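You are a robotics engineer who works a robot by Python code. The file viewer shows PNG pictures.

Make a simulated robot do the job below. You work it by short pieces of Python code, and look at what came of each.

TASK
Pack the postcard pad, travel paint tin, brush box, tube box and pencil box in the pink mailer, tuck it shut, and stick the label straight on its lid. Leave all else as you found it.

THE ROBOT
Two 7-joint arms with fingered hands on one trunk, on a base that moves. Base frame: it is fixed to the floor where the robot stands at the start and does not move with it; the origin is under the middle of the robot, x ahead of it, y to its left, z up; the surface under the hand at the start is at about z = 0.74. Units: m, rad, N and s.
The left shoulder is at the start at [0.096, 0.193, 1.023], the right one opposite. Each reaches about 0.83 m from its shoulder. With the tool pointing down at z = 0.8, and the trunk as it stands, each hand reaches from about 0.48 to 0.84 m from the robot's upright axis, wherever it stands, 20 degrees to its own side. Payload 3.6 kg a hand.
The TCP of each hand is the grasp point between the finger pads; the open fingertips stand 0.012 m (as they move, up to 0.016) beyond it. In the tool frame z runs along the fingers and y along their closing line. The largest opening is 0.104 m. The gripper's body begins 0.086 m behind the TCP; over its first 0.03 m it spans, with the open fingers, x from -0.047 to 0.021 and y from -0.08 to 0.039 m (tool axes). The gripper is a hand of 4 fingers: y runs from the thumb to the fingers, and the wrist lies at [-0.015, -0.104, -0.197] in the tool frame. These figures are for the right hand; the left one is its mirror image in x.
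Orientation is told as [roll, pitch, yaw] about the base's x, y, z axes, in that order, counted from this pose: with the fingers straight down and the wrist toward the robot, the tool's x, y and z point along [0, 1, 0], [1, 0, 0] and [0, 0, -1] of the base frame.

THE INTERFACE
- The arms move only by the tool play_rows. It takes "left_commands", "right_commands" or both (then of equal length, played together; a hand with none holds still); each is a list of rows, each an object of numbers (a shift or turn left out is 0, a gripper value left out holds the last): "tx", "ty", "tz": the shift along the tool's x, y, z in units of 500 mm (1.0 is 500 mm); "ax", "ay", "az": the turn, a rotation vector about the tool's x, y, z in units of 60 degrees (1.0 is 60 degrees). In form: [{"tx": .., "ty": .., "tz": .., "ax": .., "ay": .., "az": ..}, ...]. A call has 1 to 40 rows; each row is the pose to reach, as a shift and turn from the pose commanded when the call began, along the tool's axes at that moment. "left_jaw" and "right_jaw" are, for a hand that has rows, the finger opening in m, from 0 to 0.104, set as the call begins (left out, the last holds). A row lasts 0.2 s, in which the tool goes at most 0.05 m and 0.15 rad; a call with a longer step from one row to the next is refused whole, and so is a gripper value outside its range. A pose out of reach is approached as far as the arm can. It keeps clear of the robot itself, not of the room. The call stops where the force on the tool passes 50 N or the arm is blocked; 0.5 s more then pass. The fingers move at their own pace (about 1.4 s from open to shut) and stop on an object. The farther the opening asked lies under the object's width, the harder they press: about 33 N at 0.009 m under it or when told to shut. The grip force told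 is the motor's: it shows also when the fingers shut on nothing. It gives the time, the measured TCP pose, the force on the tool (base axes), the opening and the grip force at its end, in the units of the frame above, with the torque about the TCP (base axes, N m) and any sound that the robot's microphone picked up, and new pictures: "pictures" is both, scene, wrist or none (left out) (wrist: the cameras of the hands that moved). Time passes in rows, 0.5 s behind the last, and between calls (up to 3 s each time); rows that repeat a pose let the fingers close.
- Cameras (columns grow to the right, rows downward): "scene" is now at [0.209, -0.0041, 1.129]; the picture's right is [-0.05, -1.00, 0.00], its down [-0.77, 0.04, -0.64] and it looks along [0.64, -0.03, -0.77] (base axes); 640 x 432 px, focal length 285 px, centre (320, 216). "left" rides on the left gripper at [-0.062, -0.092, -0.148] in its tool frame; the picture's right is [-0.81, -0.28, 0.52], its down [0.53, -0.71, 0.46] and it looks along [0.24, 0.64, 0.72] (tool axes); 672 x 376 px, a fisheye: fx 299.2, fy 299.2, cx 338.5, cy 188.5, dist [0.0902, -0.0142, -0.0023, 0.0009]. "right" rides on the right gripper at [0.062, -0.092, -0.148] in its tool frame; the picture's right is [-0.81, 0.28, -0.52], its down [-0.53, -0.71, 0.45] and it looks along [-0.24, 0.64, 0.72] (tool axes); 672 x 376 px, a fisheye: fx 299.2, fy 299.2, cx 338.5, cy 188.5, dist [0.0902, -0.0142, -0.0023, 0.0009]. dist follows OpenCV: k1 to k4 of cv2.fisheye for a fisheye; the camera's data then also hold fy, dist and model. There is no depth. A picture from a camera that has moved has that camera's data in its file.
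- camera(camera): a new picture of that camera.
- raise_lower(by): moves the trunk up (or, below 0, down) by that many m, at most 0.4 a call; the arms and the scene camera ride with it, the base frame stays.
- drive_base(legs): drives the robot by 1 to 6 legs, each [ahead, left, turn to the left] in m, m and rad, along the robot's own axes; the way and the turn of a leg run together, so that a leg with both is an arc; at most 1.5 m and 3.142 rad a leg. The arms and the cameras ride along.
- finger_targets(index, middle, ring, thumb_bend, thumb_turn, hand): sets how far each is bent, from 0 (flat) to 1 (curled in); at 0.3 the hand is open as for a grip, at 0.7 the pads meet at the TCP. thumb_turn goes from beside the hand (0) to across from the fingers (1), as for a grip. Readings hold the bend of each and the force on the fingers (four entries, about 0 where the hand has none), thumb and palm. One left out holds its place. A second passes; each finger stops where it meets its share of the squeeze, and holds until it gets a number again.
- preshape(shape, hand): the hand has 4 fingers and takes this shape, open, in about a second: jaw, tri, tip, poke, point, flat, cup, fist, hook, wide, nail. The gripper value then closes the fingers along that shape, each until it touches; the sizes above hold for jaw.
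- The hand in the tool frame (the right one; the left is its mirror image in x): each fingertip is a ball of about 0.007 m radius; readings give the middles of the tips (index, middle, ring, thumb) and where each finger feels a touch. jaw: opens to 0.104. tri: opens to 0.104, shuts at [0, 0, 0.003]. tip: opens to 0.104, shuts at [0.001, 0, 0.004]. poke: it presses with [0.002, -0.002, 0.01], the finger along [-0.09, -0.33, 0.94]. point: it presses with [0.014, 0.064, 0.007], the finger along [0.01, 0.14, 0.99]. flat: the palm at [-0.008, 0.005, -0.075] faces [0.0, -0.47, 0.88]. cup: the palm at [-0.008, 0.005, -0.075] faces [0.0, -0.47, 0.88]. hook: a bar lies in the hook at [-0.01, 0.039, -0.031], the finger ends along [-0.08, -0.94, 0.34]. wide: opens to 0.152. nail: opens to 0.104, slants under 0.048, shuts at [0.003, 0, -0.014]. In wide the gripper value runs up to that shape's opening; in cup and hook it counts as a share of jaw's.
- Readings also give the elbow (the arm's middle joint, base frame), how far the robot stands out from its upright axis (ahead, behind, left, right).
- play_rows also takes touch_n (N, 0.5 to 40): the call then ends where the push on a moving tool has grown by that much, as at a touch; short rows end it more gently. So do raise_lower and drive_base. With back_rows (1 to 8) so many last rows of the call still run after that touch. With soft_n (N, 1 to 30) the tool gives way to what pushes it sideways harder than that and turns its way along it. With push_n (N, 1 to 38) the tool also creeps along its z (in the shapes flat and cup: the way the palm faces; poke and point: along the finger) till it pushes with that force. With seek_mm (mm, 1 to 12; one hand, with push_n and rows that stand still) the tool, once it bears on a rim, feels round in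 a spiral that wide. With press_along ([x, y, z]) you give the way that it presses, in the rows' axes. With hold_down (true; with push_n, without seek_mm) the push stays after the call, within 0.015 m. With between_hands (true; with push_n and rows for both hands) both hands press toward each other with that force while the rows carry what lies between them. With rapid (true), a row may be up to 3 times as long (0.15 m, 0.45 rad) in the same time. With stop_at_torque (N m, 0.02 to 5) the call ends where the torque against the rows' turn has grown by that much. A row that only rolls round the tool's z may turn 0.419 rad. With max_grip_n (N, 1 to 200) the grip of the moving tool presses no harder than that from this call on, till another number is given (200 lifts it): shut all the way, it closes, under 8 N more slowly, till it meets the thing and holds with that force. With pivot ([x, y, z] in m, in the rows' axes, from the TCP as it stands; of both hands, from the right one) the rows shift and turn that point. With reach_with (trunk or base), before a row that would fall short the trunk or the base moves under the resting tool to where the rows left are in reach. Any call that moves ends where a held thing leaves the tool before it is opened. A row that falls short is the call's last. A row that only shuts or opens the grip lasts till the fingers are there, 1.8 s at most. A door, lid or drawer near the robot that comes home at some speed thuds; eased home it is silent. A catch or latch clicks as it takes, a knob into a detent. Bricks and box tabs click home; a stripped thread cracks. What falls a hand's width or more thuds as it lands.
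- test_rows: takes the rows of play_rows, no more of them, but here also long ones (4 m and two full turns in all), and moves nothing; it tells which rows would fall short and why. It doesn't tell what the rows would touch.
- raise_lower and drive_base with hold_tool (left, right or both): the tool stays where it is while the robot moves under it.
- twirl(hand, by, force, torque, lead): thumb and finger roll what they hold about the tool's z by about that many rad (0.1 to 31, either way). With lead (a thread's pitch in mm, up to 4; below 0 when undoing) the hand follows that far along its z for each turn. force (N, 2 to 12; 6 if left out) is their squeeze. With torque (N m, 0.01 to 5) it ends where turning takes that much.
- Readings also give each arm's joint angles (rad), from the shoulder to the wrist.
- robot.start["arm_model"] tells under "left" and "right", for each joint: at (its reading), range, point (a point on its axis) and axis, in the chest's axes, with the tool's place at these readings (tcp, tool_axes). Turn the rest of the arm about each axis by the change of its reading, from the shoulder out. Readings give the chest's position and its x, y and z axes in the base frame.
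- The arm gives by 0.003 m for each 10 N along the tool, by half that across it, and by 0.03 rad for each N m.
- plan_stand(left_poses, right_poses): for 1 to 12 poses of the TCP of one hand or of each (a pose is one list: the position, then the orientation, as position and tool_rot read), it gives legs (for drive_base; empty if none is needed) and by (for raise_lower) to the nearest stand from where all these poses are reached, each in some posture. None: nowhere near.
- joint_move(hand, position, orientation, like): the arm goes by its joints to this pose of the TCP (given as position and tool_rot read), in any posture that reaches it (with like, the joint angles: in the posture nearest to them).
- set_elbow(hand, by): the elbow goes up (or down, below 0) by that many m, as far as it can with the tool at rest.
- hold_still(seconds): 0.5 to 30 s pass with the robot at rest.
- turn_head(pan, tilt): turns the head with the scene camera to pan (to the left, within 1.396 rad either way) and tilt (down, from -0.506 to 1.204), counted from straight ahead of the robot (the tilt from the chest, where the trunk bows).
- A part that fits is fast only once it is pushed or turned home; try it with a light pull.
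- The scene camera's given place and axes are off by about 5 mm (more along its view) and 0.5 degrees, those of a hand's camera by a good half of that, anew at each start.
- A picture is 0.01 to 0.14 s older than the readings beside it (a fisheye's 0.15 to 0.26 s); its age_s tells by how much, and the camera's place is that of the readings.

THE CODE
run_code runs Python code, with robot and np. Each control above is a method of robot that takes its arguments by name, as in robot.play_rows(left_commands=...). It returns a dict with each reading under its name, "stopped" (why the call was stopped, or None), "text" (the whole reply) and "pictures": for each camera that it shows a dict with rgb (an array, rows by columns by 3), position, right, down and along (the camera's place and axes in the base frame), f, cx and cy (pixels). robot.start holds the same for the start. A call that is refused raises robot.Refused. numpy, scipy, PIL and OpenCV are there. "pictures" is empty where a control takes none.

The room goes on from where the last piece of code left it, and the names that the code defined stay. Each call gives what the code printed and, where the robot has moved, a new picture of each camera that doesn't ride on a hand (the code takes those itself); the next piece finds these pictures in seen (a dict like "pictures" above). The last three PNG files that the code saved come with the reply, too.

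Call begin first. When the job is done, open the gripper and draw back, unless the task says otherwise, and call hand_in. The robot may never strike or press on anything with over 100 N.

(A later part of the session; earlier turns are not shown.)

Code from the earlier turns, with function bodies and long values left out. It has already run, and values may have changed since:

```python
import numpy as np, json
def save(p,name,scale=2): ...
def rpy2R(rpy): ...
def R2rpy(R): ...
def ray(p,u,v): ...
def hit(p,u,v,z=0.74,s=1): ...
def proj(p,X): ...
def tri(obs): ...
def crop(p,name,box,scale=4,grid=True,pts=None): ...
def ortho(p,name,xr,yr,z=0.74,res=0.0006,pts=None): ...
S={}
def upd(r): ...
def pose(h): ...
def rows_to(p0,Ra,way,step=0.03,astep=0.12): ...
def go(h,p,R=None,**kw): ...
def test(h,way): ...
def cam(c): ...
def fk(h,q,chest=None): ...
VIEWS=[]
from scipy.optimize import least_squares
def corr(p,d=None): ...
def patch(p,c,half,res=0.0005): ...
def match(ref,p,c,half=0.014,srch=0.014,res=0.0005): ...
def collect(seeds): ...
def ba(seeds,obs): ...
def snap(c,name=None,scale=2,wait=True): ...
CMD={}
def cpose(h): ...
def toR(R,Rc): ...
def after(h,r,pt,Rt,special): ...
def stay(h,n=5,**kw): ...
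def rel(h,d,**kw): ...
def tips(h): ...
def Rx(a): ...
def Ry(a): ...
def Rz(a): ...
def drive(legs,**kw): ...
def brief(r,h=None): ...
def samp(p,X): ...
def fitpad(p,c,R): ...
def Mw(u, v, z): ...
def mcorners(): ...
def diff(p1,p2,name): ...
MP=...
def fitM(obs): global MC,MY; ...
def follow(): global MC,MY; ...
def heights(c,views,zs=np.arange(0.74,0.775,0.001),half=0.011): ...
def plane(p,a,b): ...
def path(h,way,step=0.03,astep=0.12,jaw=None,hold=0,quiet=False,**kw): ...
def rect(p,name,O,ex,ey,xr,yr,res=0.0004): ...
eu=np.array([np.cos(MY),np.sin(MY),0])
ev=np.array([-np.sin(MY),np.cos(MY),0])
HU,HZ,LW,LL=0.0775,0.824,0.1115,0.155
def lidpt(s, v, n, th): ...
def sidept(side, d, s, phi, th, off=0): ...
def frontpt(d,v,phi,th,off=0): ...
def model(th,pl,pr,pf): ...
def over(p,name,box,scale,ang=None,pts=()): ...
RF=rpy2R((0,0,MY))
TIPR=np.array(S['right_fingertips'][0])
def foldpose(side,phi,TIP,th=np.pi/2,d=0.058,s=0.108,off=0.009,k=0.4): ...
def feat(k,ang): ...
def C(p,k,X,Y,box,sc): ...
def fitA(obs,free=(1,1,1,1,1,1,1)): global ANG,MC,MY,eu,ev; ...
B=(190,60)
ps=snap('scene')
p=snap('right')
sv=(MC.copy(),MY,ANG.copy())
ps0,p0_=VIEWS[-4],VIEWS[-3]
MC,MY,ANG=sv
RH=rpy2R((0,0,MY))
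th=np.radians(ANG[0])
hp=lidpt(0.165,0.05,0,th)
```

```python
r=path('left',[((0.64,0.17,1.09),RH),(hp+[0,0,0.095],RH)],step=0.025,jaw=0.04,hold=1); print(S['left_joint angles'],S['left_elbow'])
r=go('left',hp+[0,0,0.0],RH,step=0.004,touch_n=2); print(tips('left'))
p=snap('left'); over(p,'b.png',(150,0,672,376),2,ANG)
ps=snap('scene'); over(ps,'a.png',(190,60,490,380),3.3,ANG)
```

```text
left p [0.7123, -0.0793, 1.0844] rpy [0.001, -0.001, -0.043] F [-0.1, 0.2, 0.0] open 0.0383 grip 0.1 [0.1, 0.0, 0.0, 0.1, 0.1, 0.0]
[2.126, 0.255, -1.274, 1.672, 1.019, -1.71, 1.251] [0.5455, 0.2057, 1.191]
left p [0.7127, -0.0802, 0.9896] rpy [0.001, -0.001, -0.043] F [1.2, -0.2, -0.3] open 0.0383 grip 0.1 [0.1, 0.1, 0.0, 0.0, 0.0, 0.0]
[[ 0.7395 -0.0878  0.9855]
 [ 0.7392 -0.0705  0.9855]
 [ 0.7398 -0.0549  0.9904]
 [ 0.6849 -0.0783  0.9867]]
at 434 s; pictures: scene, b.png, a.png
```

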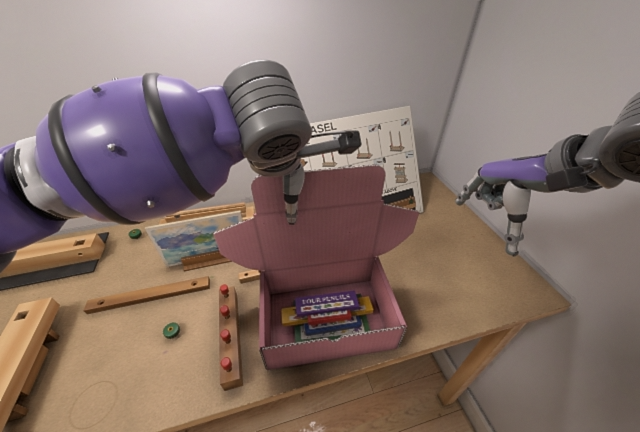

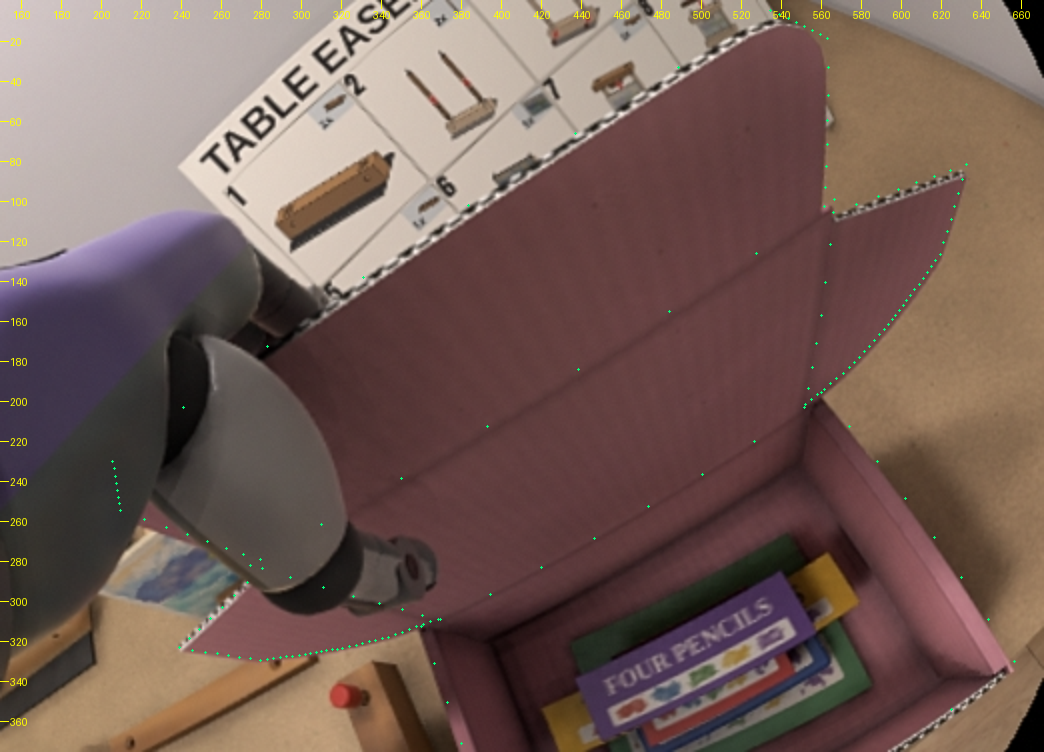

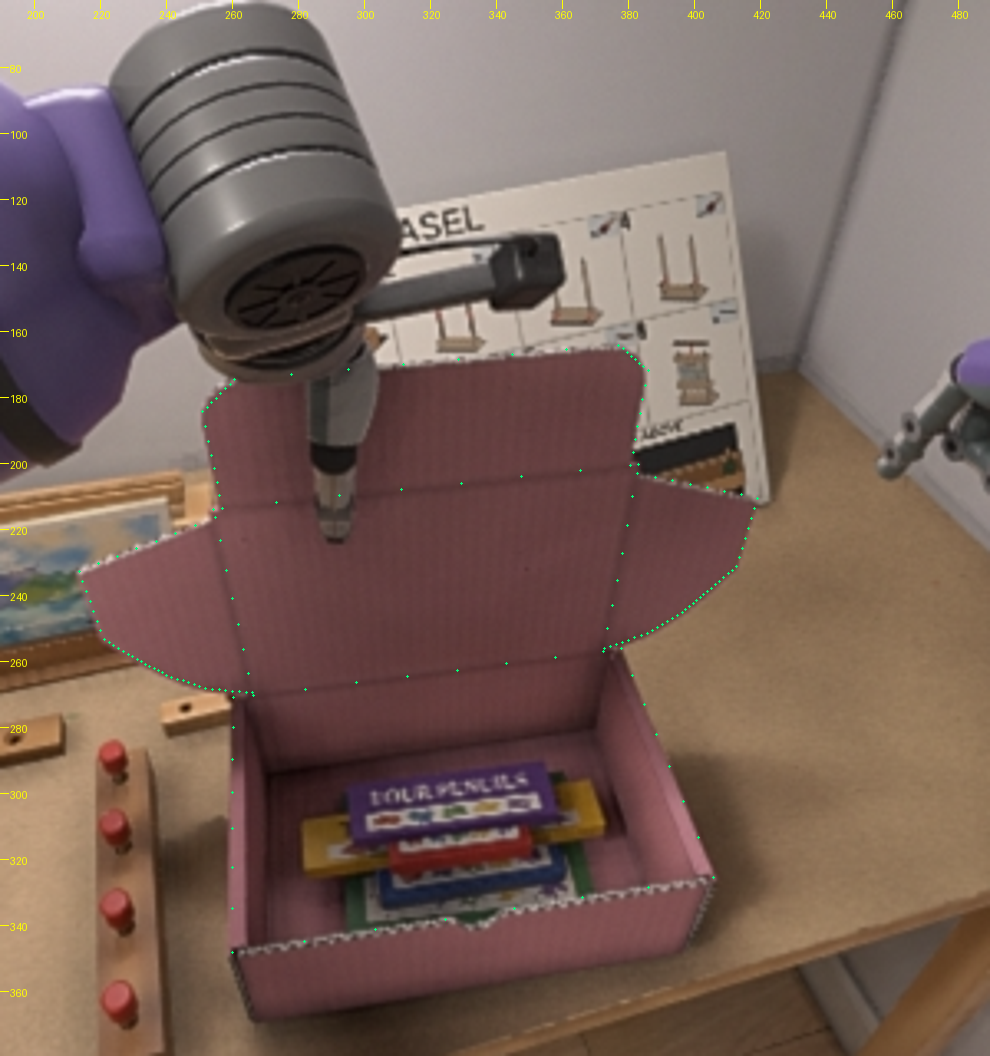

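```python
r=go('left',hp+[0.002,0,-0.014],RH,step=0.0015,touch_n=2); print(tips('left'))
r=stay('left',8,jaw=0.0,max_grip_n=28); print(tips('left'))
r=stay('left',10,push_n=8,hold_down=True); print(tips('left'))
p=snap('left',wait=False); over(p,'b.png',(150,0,672,376),2,ANG)
ps=snap('scene'); over(ps,'a.png',(190,60,490,380),3.3,ANG)
```

```text
left p [0.7134, -0.0804, 0.9742] rpy [0.001, -0.001, -0.043] F [-0.1, 0.0, -0.2] open 0.0383 grip 0.0 [0.0, 0.0, 0.0, 0.0, 0.1, 0.0]
[[ 0.7402 -0.088   0.9701]
 [ 0.7399 -0.0707  0.9701]
 [ 0.7405 -0.0551  0.975 ]
 [ 0.6856 -0.0785  0.9713]]
left p [0.7136, -0.0803, 0.9742] rpy [0.001, -0.003, -0.047] F [0.6, -0.1, 0.6] open 0.0 grip 28.0 [13.9, 6.6, 4.1, 0.0, 24.4, 0.0]
[[ 0.7189 -0.0852  0.9715]
 [ 0.7196 -0.0684  0.972 ]
 [ 0.719  -0.0522  0.973 ]
 [ 0.7068 -0.0797  0.9717]]
left p [0.7143, -0.0814, 0.973] rpy [-0.002, -0.007, -0.047] F [-1.0, 0.6, 7.3] open 0.0 grip 27.8 [14.2, 7.1, 4.9, 0.0, 26.4, 0.0]
[[ 0.7196 -0.0863  0.9703]
 [ 0.7201 -0.0704  0.9701]
 [ 0.7197 -0.0533  0.9718]
 [ 0.7075 -0.0808  0.9705]]
at 444 s; pictures: scene, b.png, a.png
```

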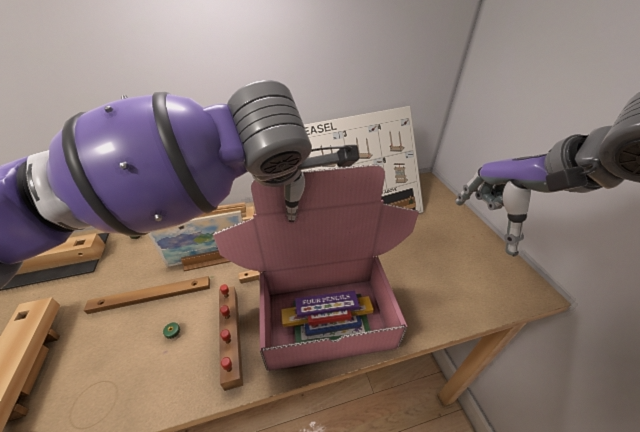

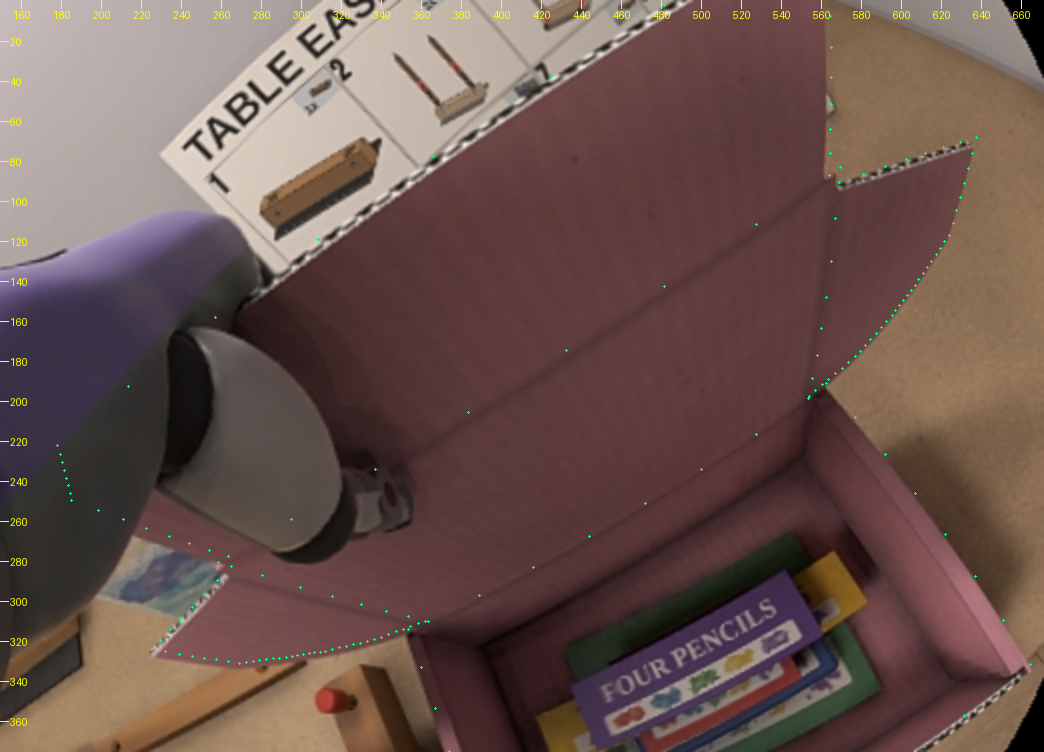

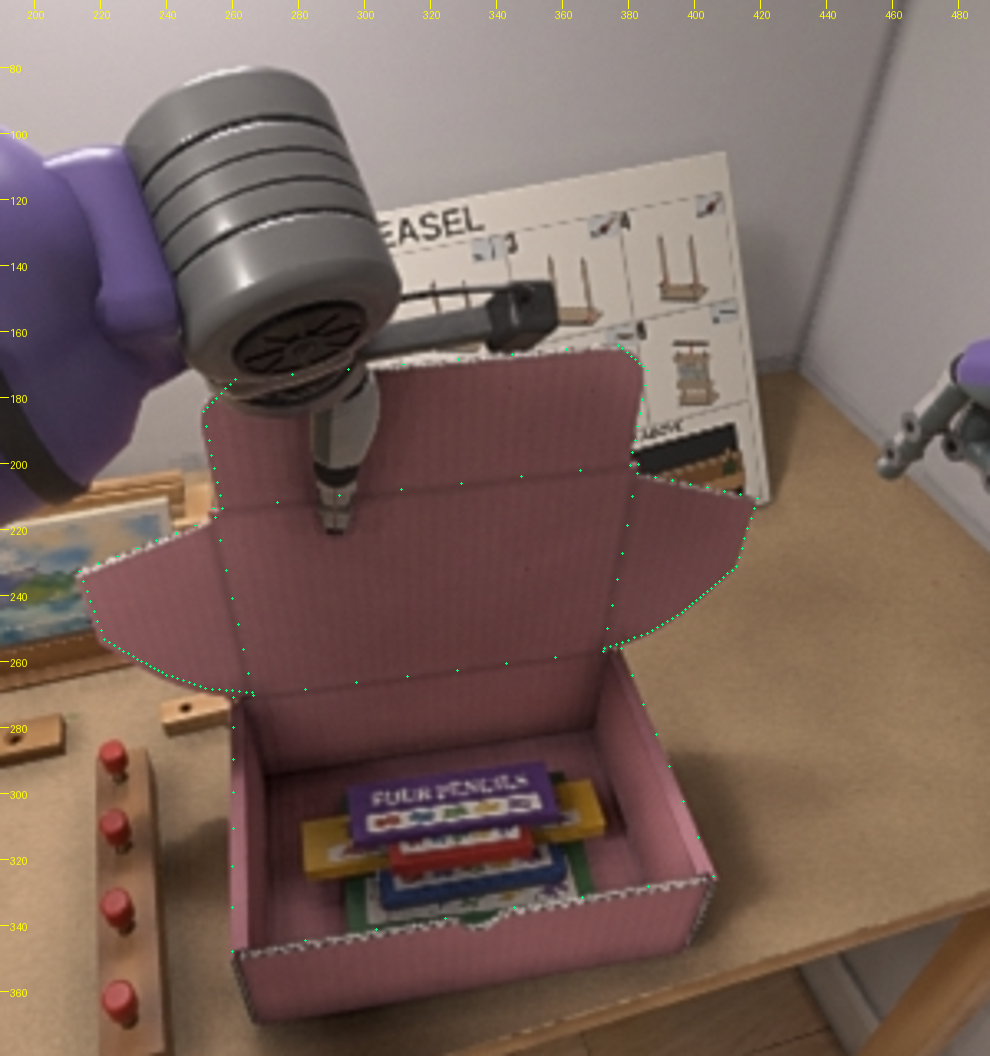

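```python
th=np.radians(88.7)
r=stay('right',4,jaw=0.09,quiet=True); r=stay('right',4,jaw=0.104,quiet=True); print(S['right_fingertips'][0])
p_,R_=foldpose(-1,0,TIPR,th,off=0.022,k=0.25)
r=path('right',[(p_+[0,-0.04,0.045],R_),(p_+[0,0,0.045],R_)],step=0.02,quiet=True)
r=path('right',[(p_,R_)],step=0.006,touch_n=3); print(tips('right')[0])
a0=0
for a1 in (10,20,35):
    r=path('right',[foldpose(-1,np.radians(a),TIPR,th,k=0.25) for a in range(a0,a1+1,5)],step=0.004,hold=4); a0=a1
    print(a1,tips('right')[0],S['right_fingertips'][0],'left F',S['left_force'],S['left_moment'])
p=snap('left',wait=False); over(p,'b.png',(300,0,672,376),2.6,(88.7,0,35,0))
ps=snap('scene'); over(ps,'a.png',(190,60,490,380),3.3,(88.7,0,35,0))
```

```text
[0.0001, 0.0581, 0.0032]
right p [0.6666, -0.2991, 0.9343] rpy [0.001, 0.002, -0.043] F [0.2, -0.6, 1.2] open 0.0979 grip 0.1 [0.1, 0.1, 0.1, 0.1, 0.0, 0.0]
[ 0.7246 -0.3015  0.931 ]
right p [0.6449, -0.2971, 0.9349] rpy [0.001, -0.002, -0.086] F [1.6, -0.2, 1.3] open 0.0988 grip 0.0 [1.9, 0.0, 0.0, 0.1, 0.1, 0.0]
10 [ 0.704  -0.3018  0.933 ] [0.0004, 0.0593, 0.002] left F [-1.5, 2.6, 7.9] [0.02, -0.01, -0.08]
right p [0.6346, -0.2923, 0.9333] rpy [0.002, -0.001, -0.126] F [2.0, -1.0, 1.6] open 0.0988 grip 0.1 [2.5, 0.0, 0.0, 0.0, 0.0, 0.0]
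20 [ 0.692  -0.299   0.9312] [0.0006, 0.0578, 0.0022] left F [-3.3, 1.5, 7.3] [-0.02, 0.01, -0.09]
right p [0.6212, -0.2833, 0.9322] rpy [0.0, -0.003, -0.192] F [1.2, -1.1, 1.8] open 0.0988 grip 0.2 [2.4, 0.0, 0.1, 0.0, 0.1, 0.1]
35 [ 0.6799 -0.2949  0.9301] [-0.0002, 0.0598, 0.0023] left F [-1.6, 1.1, 7.3] [-0.06, -0.03, -0.1]
at 464 s; pictures: scene, b.png, a.png
```

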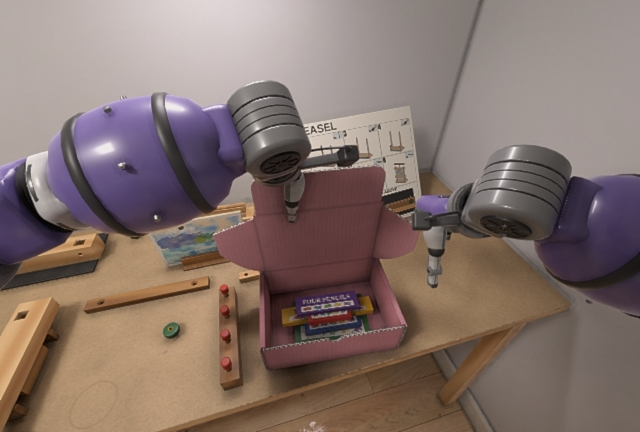

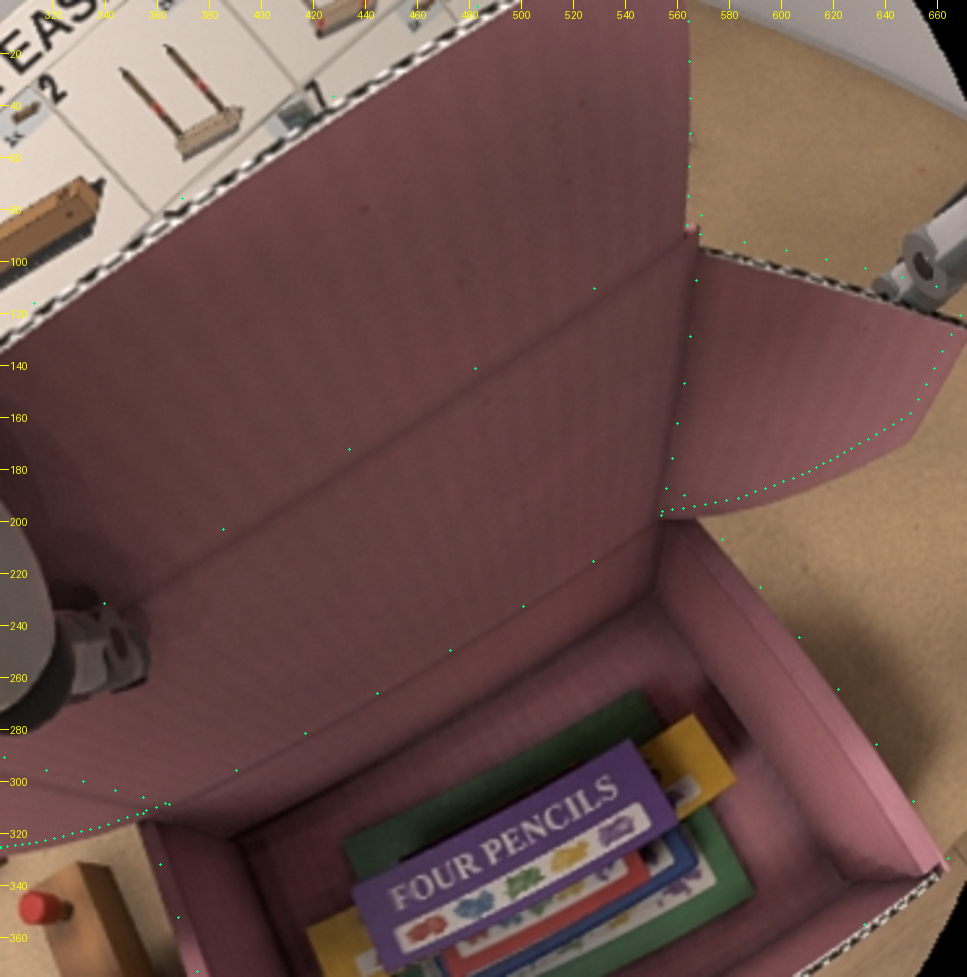

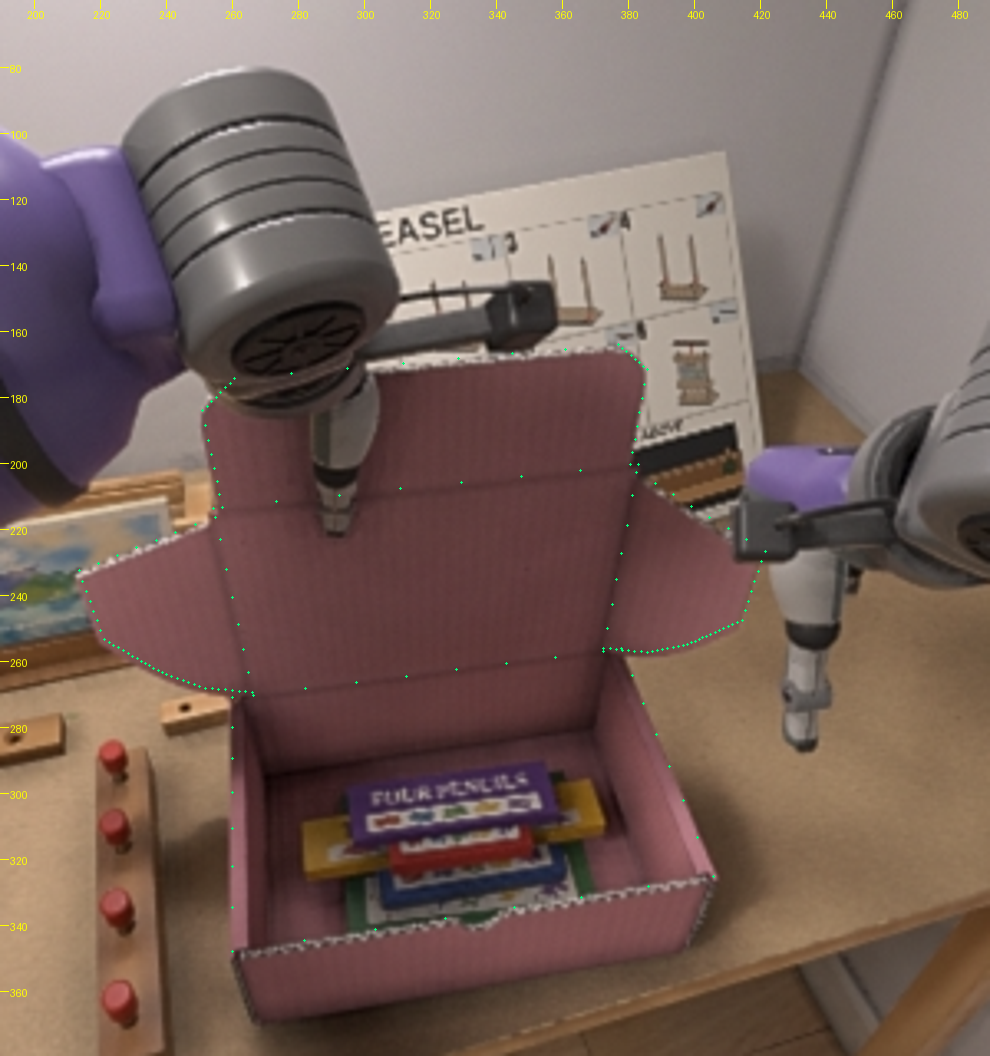

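```python
def foldp(side,a,TIP,th,yaw,d=0.058,s=0.108,off=0.009):
    R=rpy2R((0,0,MY+yaw)); return sidept(side,d,s,np.radians(a),th,off)-R@TIP,R
for a1 in (60,90,115):
    r=path('right',[foldp(-1,a,TIPR,th,-0.12) for a in range(a0+5,a1+1,5)],step=0.006,hold=3); a0=a1
    print(a1,tips('right')[0],S['right_fingertips'][0],'left F',S['left_force'],S['left_moment'])
p=snap('left',wait=False); over(p,'b.png',(300,0,672,376),2.6,(88.7,0,115,0))
r=path('right',[foldp(-1,a,TIPR,th,-0.12) for a in range(110,60,-5)],step=0.006,hold=2)
p=snap('left',wait=False); over(p,'c.png',(300,0,672,376),2.6,(88.7,0,90,0))
ps=snap('scene'); over(ps,'a.png',(190,60,490,380),3.3,(88.7,0,90,0))
```

```text
right p [0.6013, -0.2691, 0.9308] rpy [0.001, 0.005, -0.166] F [0.1, -1.5, -0.9] open 0.0913 grip 0.1 [1.3, 0.0, 0.0, 0.0, 0.0, 0.0]
60 [ 0.6569 -0.2782  0.9281] [0.0002, 0.0564, 0.0024] left F [0.7, 1.9, 7.1] [-0.03, 0.01, -0.14]
right p [0.5895, -0.242, 0.9317] rpy [0.001, 0.003, -0.166] F [0.6, -1.6, 1.1] open 0.0902 grip 0.1 [1.3, 0.1, 0.0, 0.0, 0.0, 0.0]
90 [ 0.6373 -0.2497  0.9267] [0.0003, 0.0484, 0.0049] left F [-0.4, 0.3, 7.6] [0.02, 0.0, -0.1]
right p [0.5941, -0.2153, 0.933] rpy [0.001, 0.003, -0.166] F [-2.3, -1.0, -0.6] open 0.0896 grip 0.0 [1.4, 0.1, 0.1, 0.0, 0.1, 0.0]
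115 [ 0.6428 -0.2222  0.9281] [0.0012, 0.0492, 0.0048] left F [1.1, 0.7, 6.9] [-0.03, 0.02, -0.13]
right p [0.5989, -0.2643, 0.9328] rpy [0.001, 0.003, -0.164] F [-0.5, 0.3, -0.8] open 0.0953 grip 0.1 [0.1, 0.1, 0.1, 0.0, 0.0, 0.0]
at 474 s; pictures: scene, b.png, c.png, a.png
```

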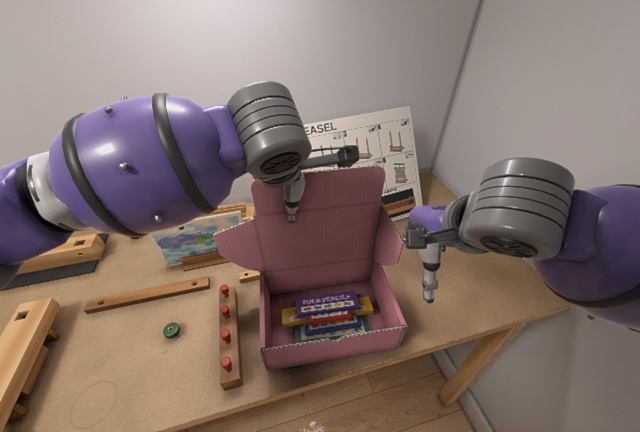

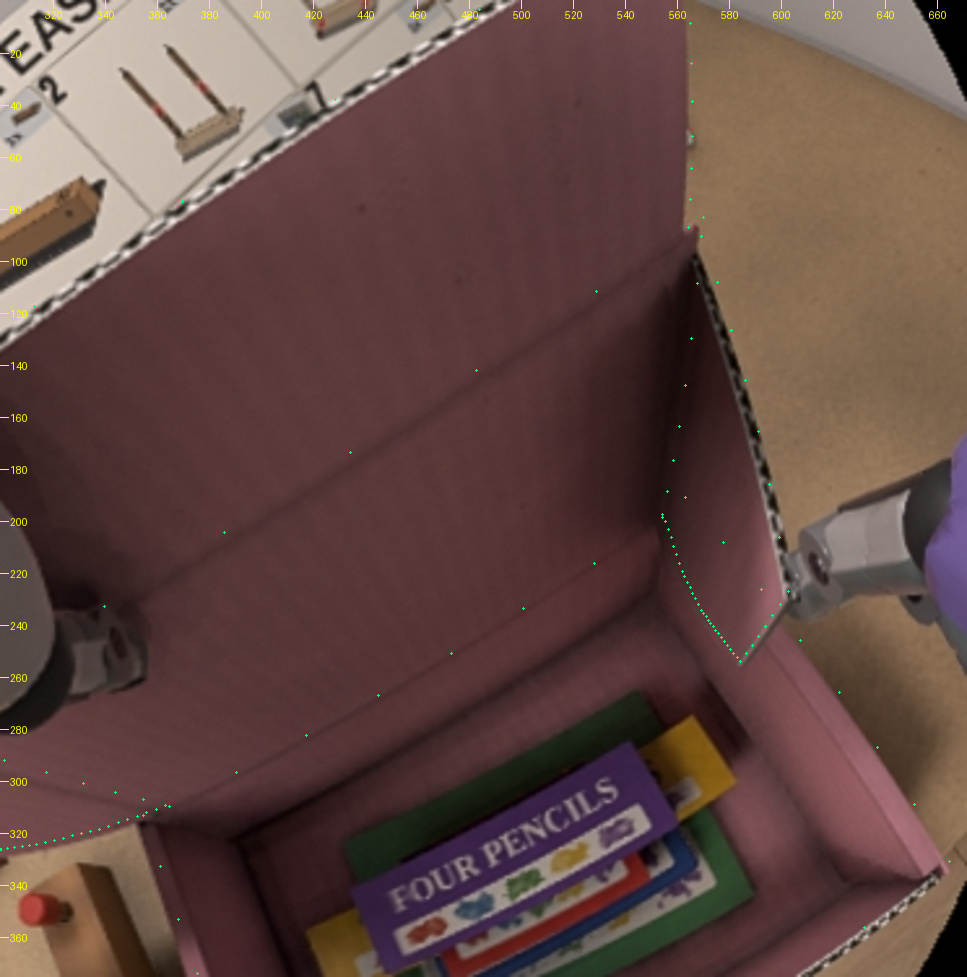

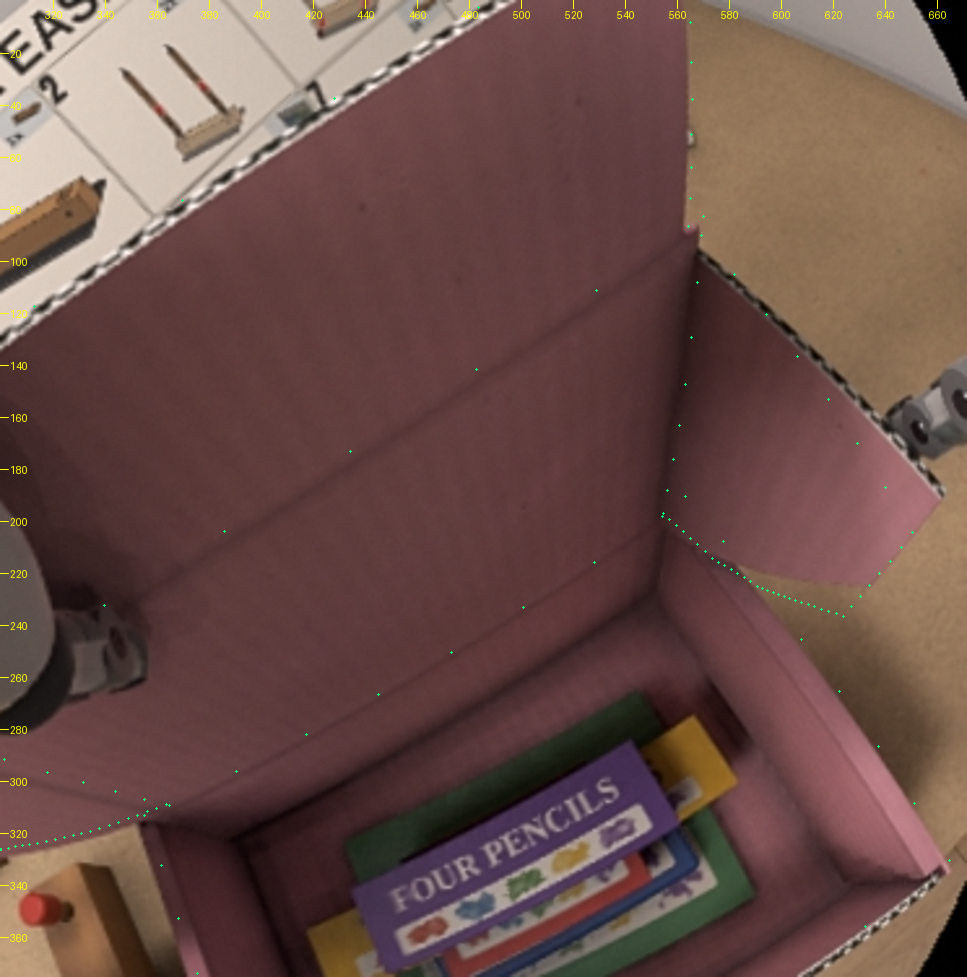

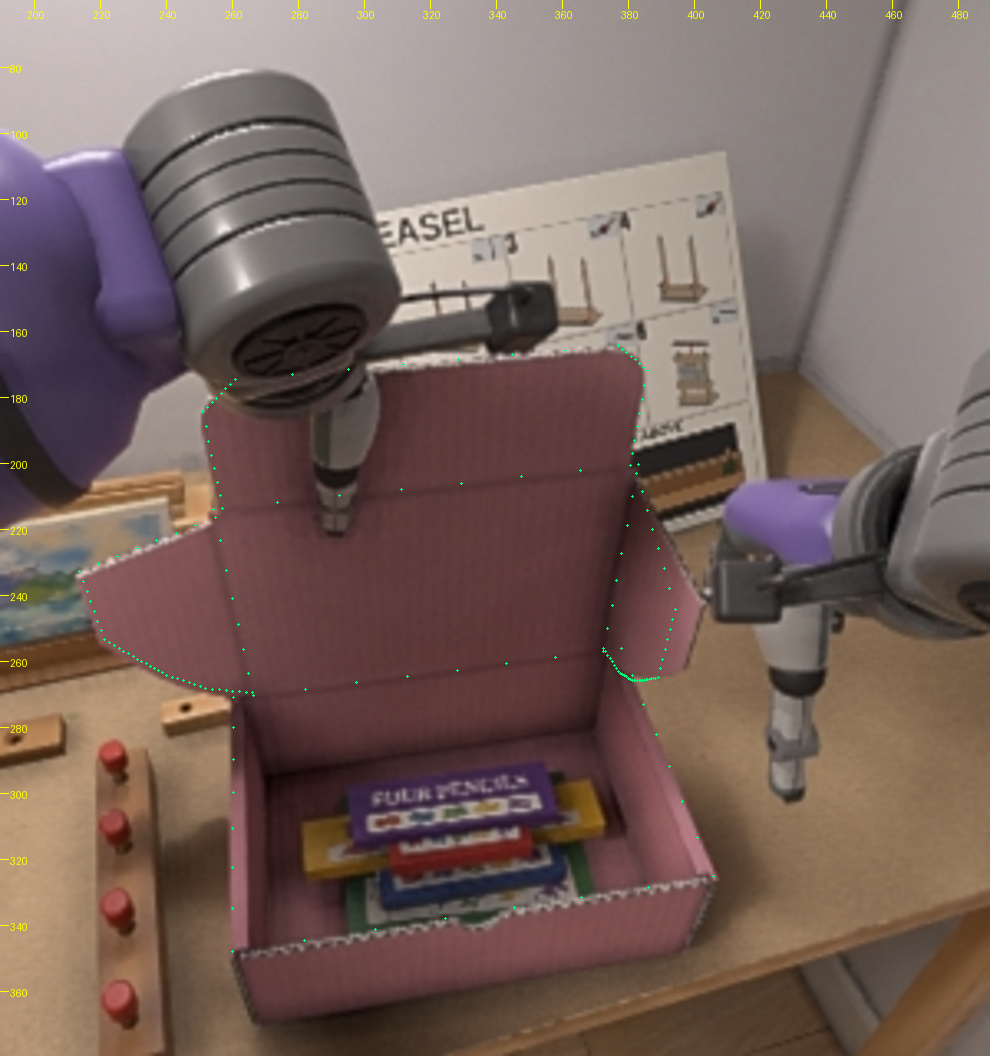

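```python
fitA([C(p,'Rtop',943,494,(300,0),2.6),C(p,'Rlow',871,584,(300,0),2.6)],free=(0,0,0,0,0,1,0))
r=robot.hold_still(seconds=5); upd(r); p2=snap('left',wait=False); diff(p,p2,'a.png')
r=path('right',[foldp(-1,a,TIPR,th,-0.08,d=0.053) for a in range(70,136,5)],step=0.006,hold=3); print(tips('right')[0],S['right_fingertips'][0])
p=snap('left',wait=False); over(p,'b.png',(300,0,672,376),2.6,(88.7,0,135,0))
r=path('right',[foldp(-1,a,TIPR,th,-0.08,d=0.053) for a in range(130,65,-5)],step=0.006,hold=2)
p=snap('left',wait=False); over(p,'c.png',(300,0,672,376),2.6,(88.7,0,95,0))
```

```text
mailer [ 0.6367 -0.127 ] -2.4 lid,L,R,F [88.7  0.1 80.1  0. ] res [1.5 1.  1.1 1. ]
right p [0.6059, -0.2017, 0.9321] rpy [-0.001, 0.007, -0.122] F [-2.8, -0.5, -1.4] open 0.099 grip 0.0 [2.7, 0.1, 0.0, 0.0, 0.0, 0.0]
[ 0.664  -0.2085  0.9292] [0.0003, 0.0585, 0.0025]
right p [0.6009, -0.2603, 0.9312] rpy [0.0, 0.005, -0.12] F [0.9, 0.0, 0.4] open 0.0916 grip 0.1 [0.0, 0.1, 0.0, 0.1, 0.0, 0.1]
at 488 s; pictures: scene, a.png, b.png, c.png
```

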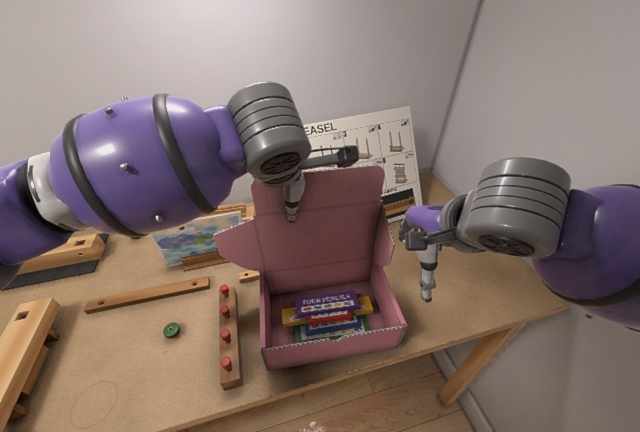

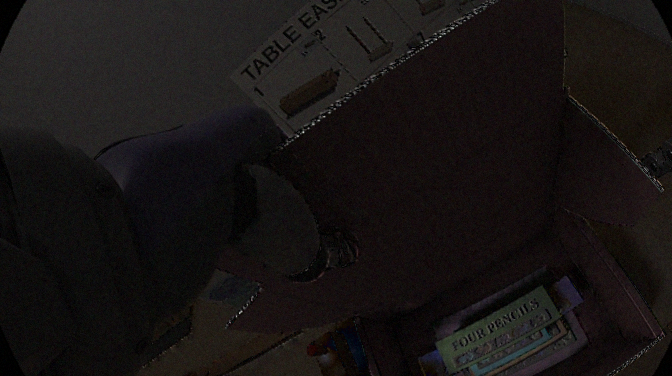

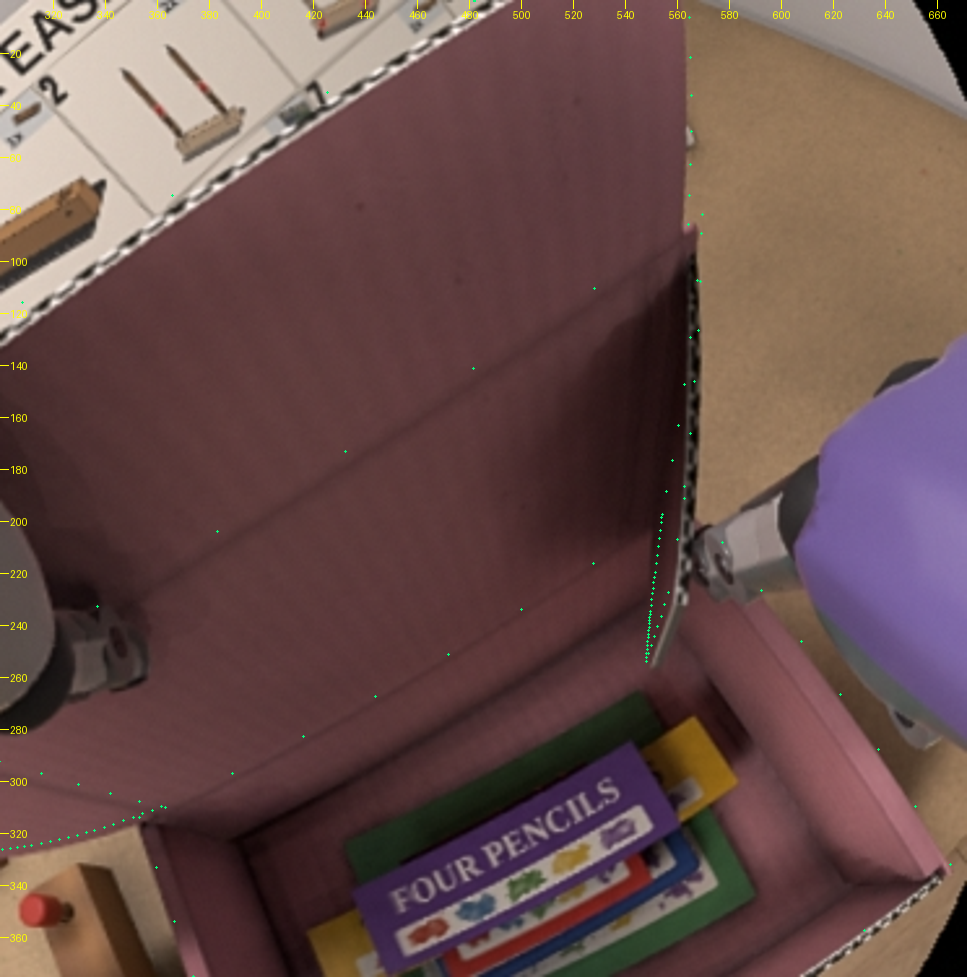

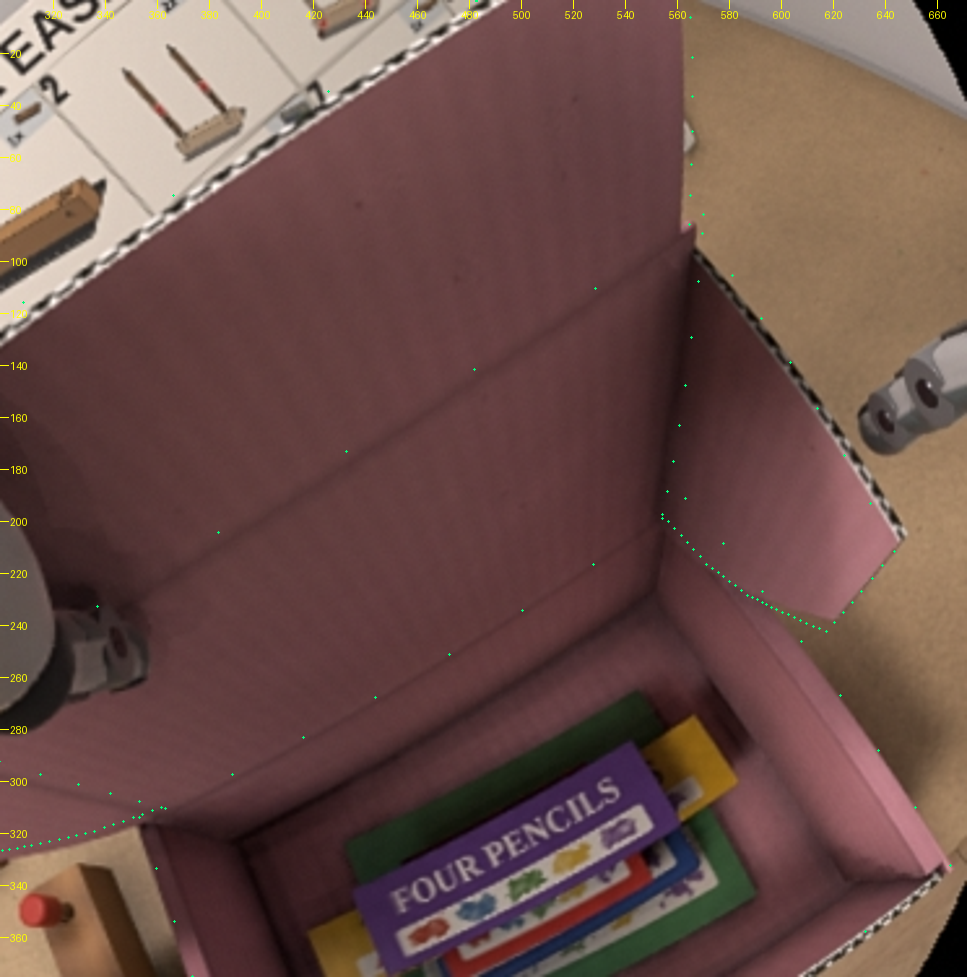

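```python
r=rel('right',(0,-0.03,0.06),step=0.015,quiet=True)
CMD.pop('left',None)
r=rel('left',(0,0,0.001),hold=1,quiet=True)
r=stay('left',7,jaw=0.04)
r=rel('left',(0,0,0.105),step=0.012,touch_n=4)
r=path('left',[((0.66,0.16,1.08),RH),((0.62,0.2,1.0),RH)],step=0.03)
r=robot.preshape(shape='tip',hand='left'); upd(r)
r=robot.preshape(shape='jaw',hand='right'); upd(r)
r=go('right',(0.62,-0.33,1.09),RH,step=0.025,jaw=0.04)
ps=snap('scene'); over(ps,'a.png',(190,60,490,380),3.3,(88.7,0,92,0))
p=snap('right'); over(p,'b.png',(0,0,460,376),2.4,(88.7,0,92,0))
```

```text
left p [0.7142, -0.0808, 0.9737] rpy [0.0, -0.006, -0.043] F [0.9, 0.2, 0.1] open 0.0401 grip 0.1 [0.1, 0.1, 0.0, 0.0, 0.0, 0.1]
left p [0.7146, -0.0806, 1.0752] rpy [-0.003, 0.001, -0.043] F [-0.3, -0.1, -0.3] open 0.0401 grip 0.1 [0.0, 0.0, 0.1, 0.0, 0.0, 0.0]
left p [0.6191, 0.2009, 0.9968] rpy [-0.002, 0.002, -0.045] F [-0.1, -0.5, 0.8] open 0.0401 grip 0.1 [0.0, 0.0, 0.0, 0.0, 0.0, 0.1]
right p [0.621, -0.3291, 1.0908] rpy [0.002, -0.002, -0.043] F [-0.1, -0.1, 0.7] open 0.0411 grip 0.1 [0.1, 0.0, 0.0, 0.0, 0.0, 0.1]
at 509 s; pictures: scene, a.png, b.png
```

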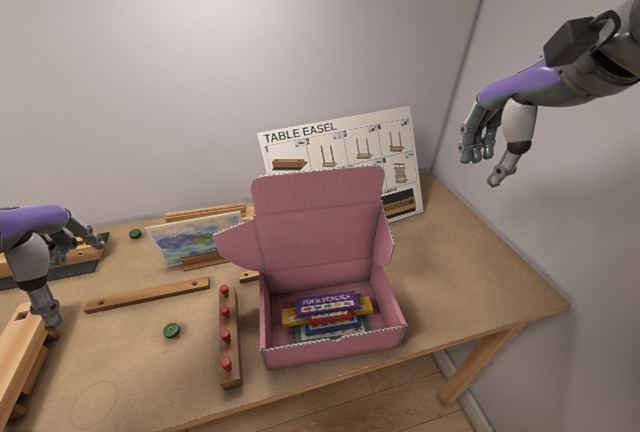

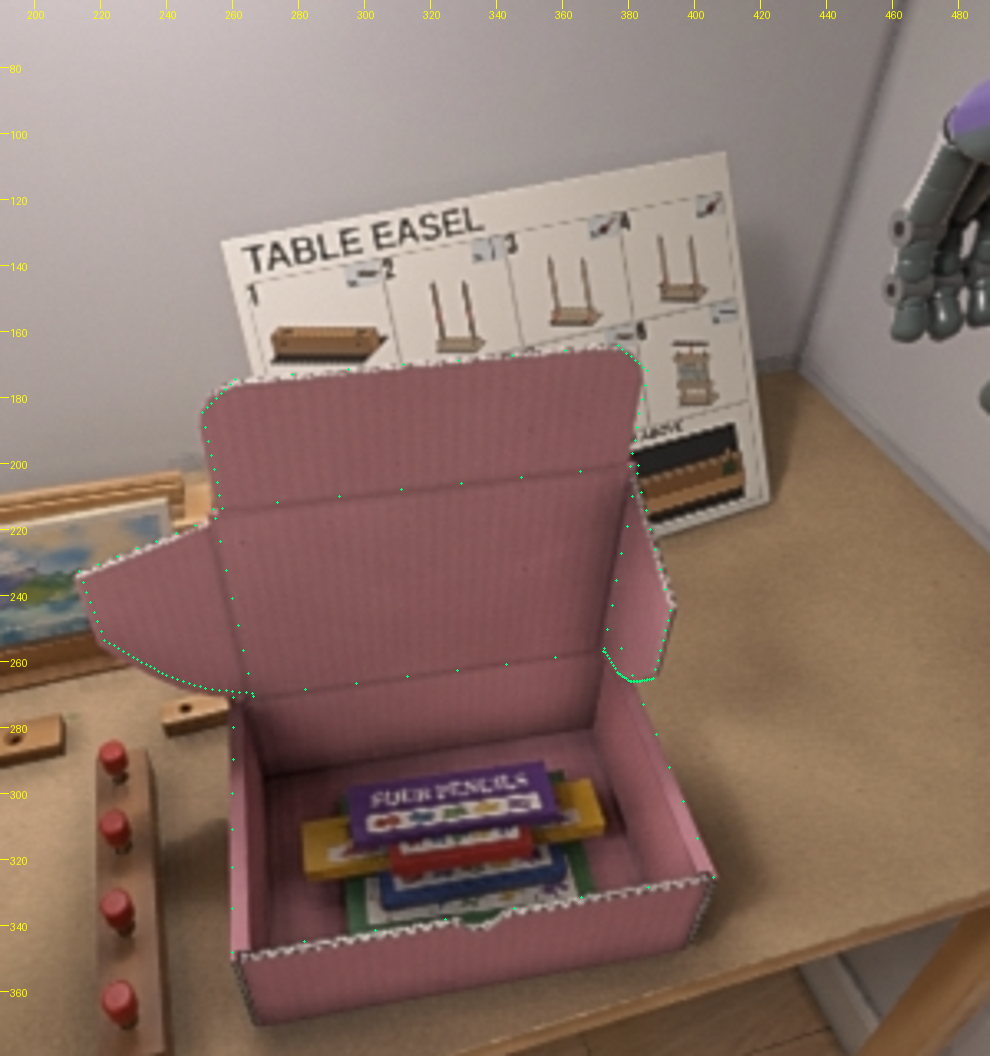

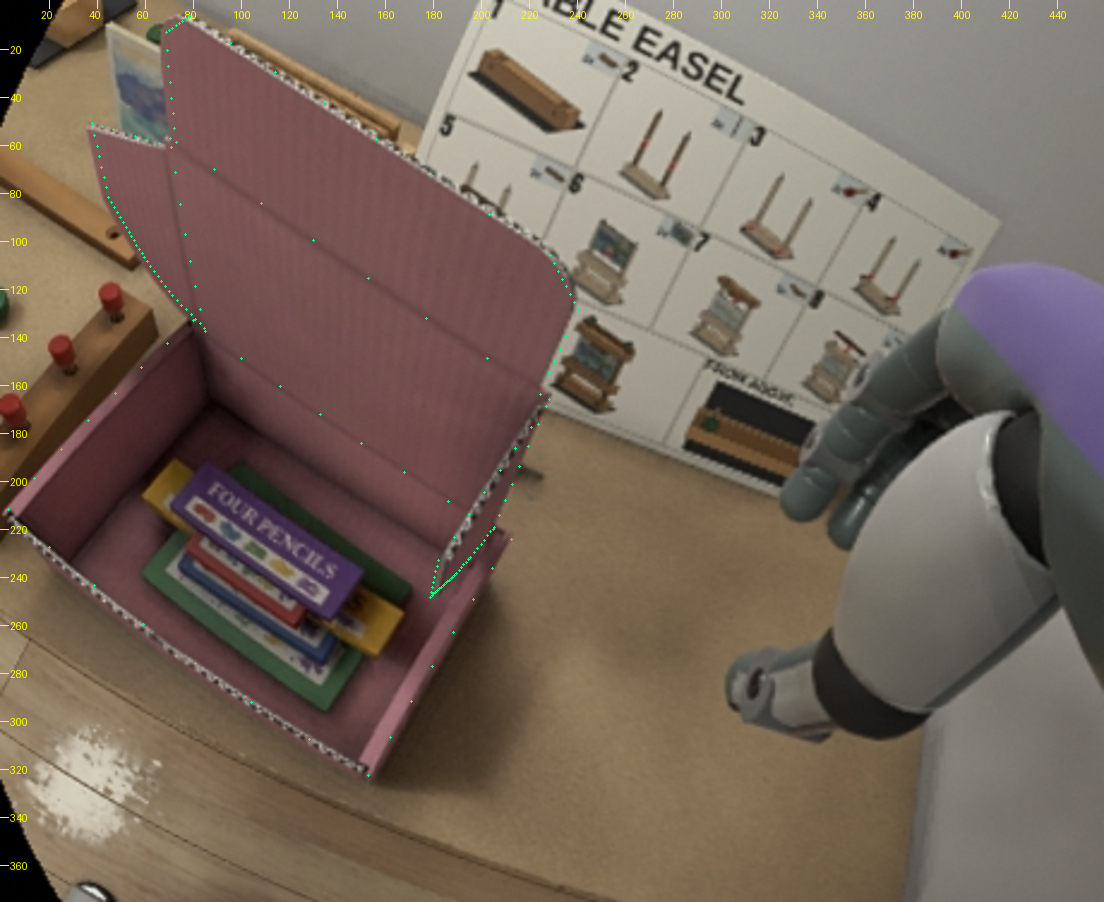

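```python
MC=MC+np.array([-0.0012,0.0005])
hp=lidpt(0.165,-0.05,0,th)
r=path('right',[(hp+[0.002,0,0.098],RH)],step=0.02,hold=1)
r=go('right',hp+[0.002,0,-0.013],RH,step=0.004,touch_n=2); print(tips('right'))
if S['right_position'][2]<0.985:
    r=stay('right',8,jaw=0.0,max_grip_n=28); print(tips('right'))
    r=stay('right',10,push_n=8,hold_down=True)
TIPL=np.array(S['left_fingertips'][0]); print(TIPL)
p_,R_=foldp(1,0,TIPL,th,0.0,off=0.022)
t=test('left',[(p_+[0,0.04,0.045],R_),(p_,R_)]+[foldp(1,a,TIPL,th,0.08,d=0.054) for a in range(0,136,15)])
p=snap('right',wait=False); over(p,'b.png',(0,0,460,376),2.4,(88.7,0,92,0))
```

```text
right p [0.7077, -0.1798, 1.0863] rpy [-0.001, -0.002, -0.044] F [0.3, -0.1, 0.2] open 0.0403 grip 0.1 [0.0, 0.0, 0.1, 0.0, 0.1, 0.0]
right p [0.7108, -0.1787, 0.9769] rpy [0.001, -0.002, -0.044] F [-0.1, -0.5, -0.3] open 0.0403 grip 0.0 [0.0, 0.0, 0.0, 0.0, 0.0, 0.1]
[[ 0.738  -0.1734  0.9731]
 [ 0.7374 -0.1906  0.9725]
 [ 0.7373 -0.2065  0.9768]
 [ 0.683  -0.1778  0.9738]]
right p [0.7104, -0.1783, 0.9769] rpy [-0.003, -0.005, -0.037] F [0.5, -1.6, 0.8] open 0.0002 grip 28.0 [18.6, 4.8, 4.0, 0.0, 27.0, 0.1]
[[ 0.7137 -0.1721  0.9722]
 [ 0.7144 -0.1892  0.9743]
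 [ 0.7129 -0.2064  0.9775]
 [ 0.7024 -0.1776  0.9736]]
right p [0.7085, -0.1787, 0.9765] rpy [-0.005, -0.007, -0.039] F [-0.2, -2.3, 6.7] open 0.0002 grip 28.4 [18.8, 5.2, 4.5, 0.0, 28.0, 0.0]
[0.0003 0.0578 0.0014]
15 rows: every row is in reach
left fingertips at the last pose, as now bent (base frame): [[0.672, -0.05, 0.93], [0.61, -0.044, 0.979], [0.606, -0.028, 0.987], [0.555, -0.055, 0.93]]
at 526 s; pictures: scene, b.png
```

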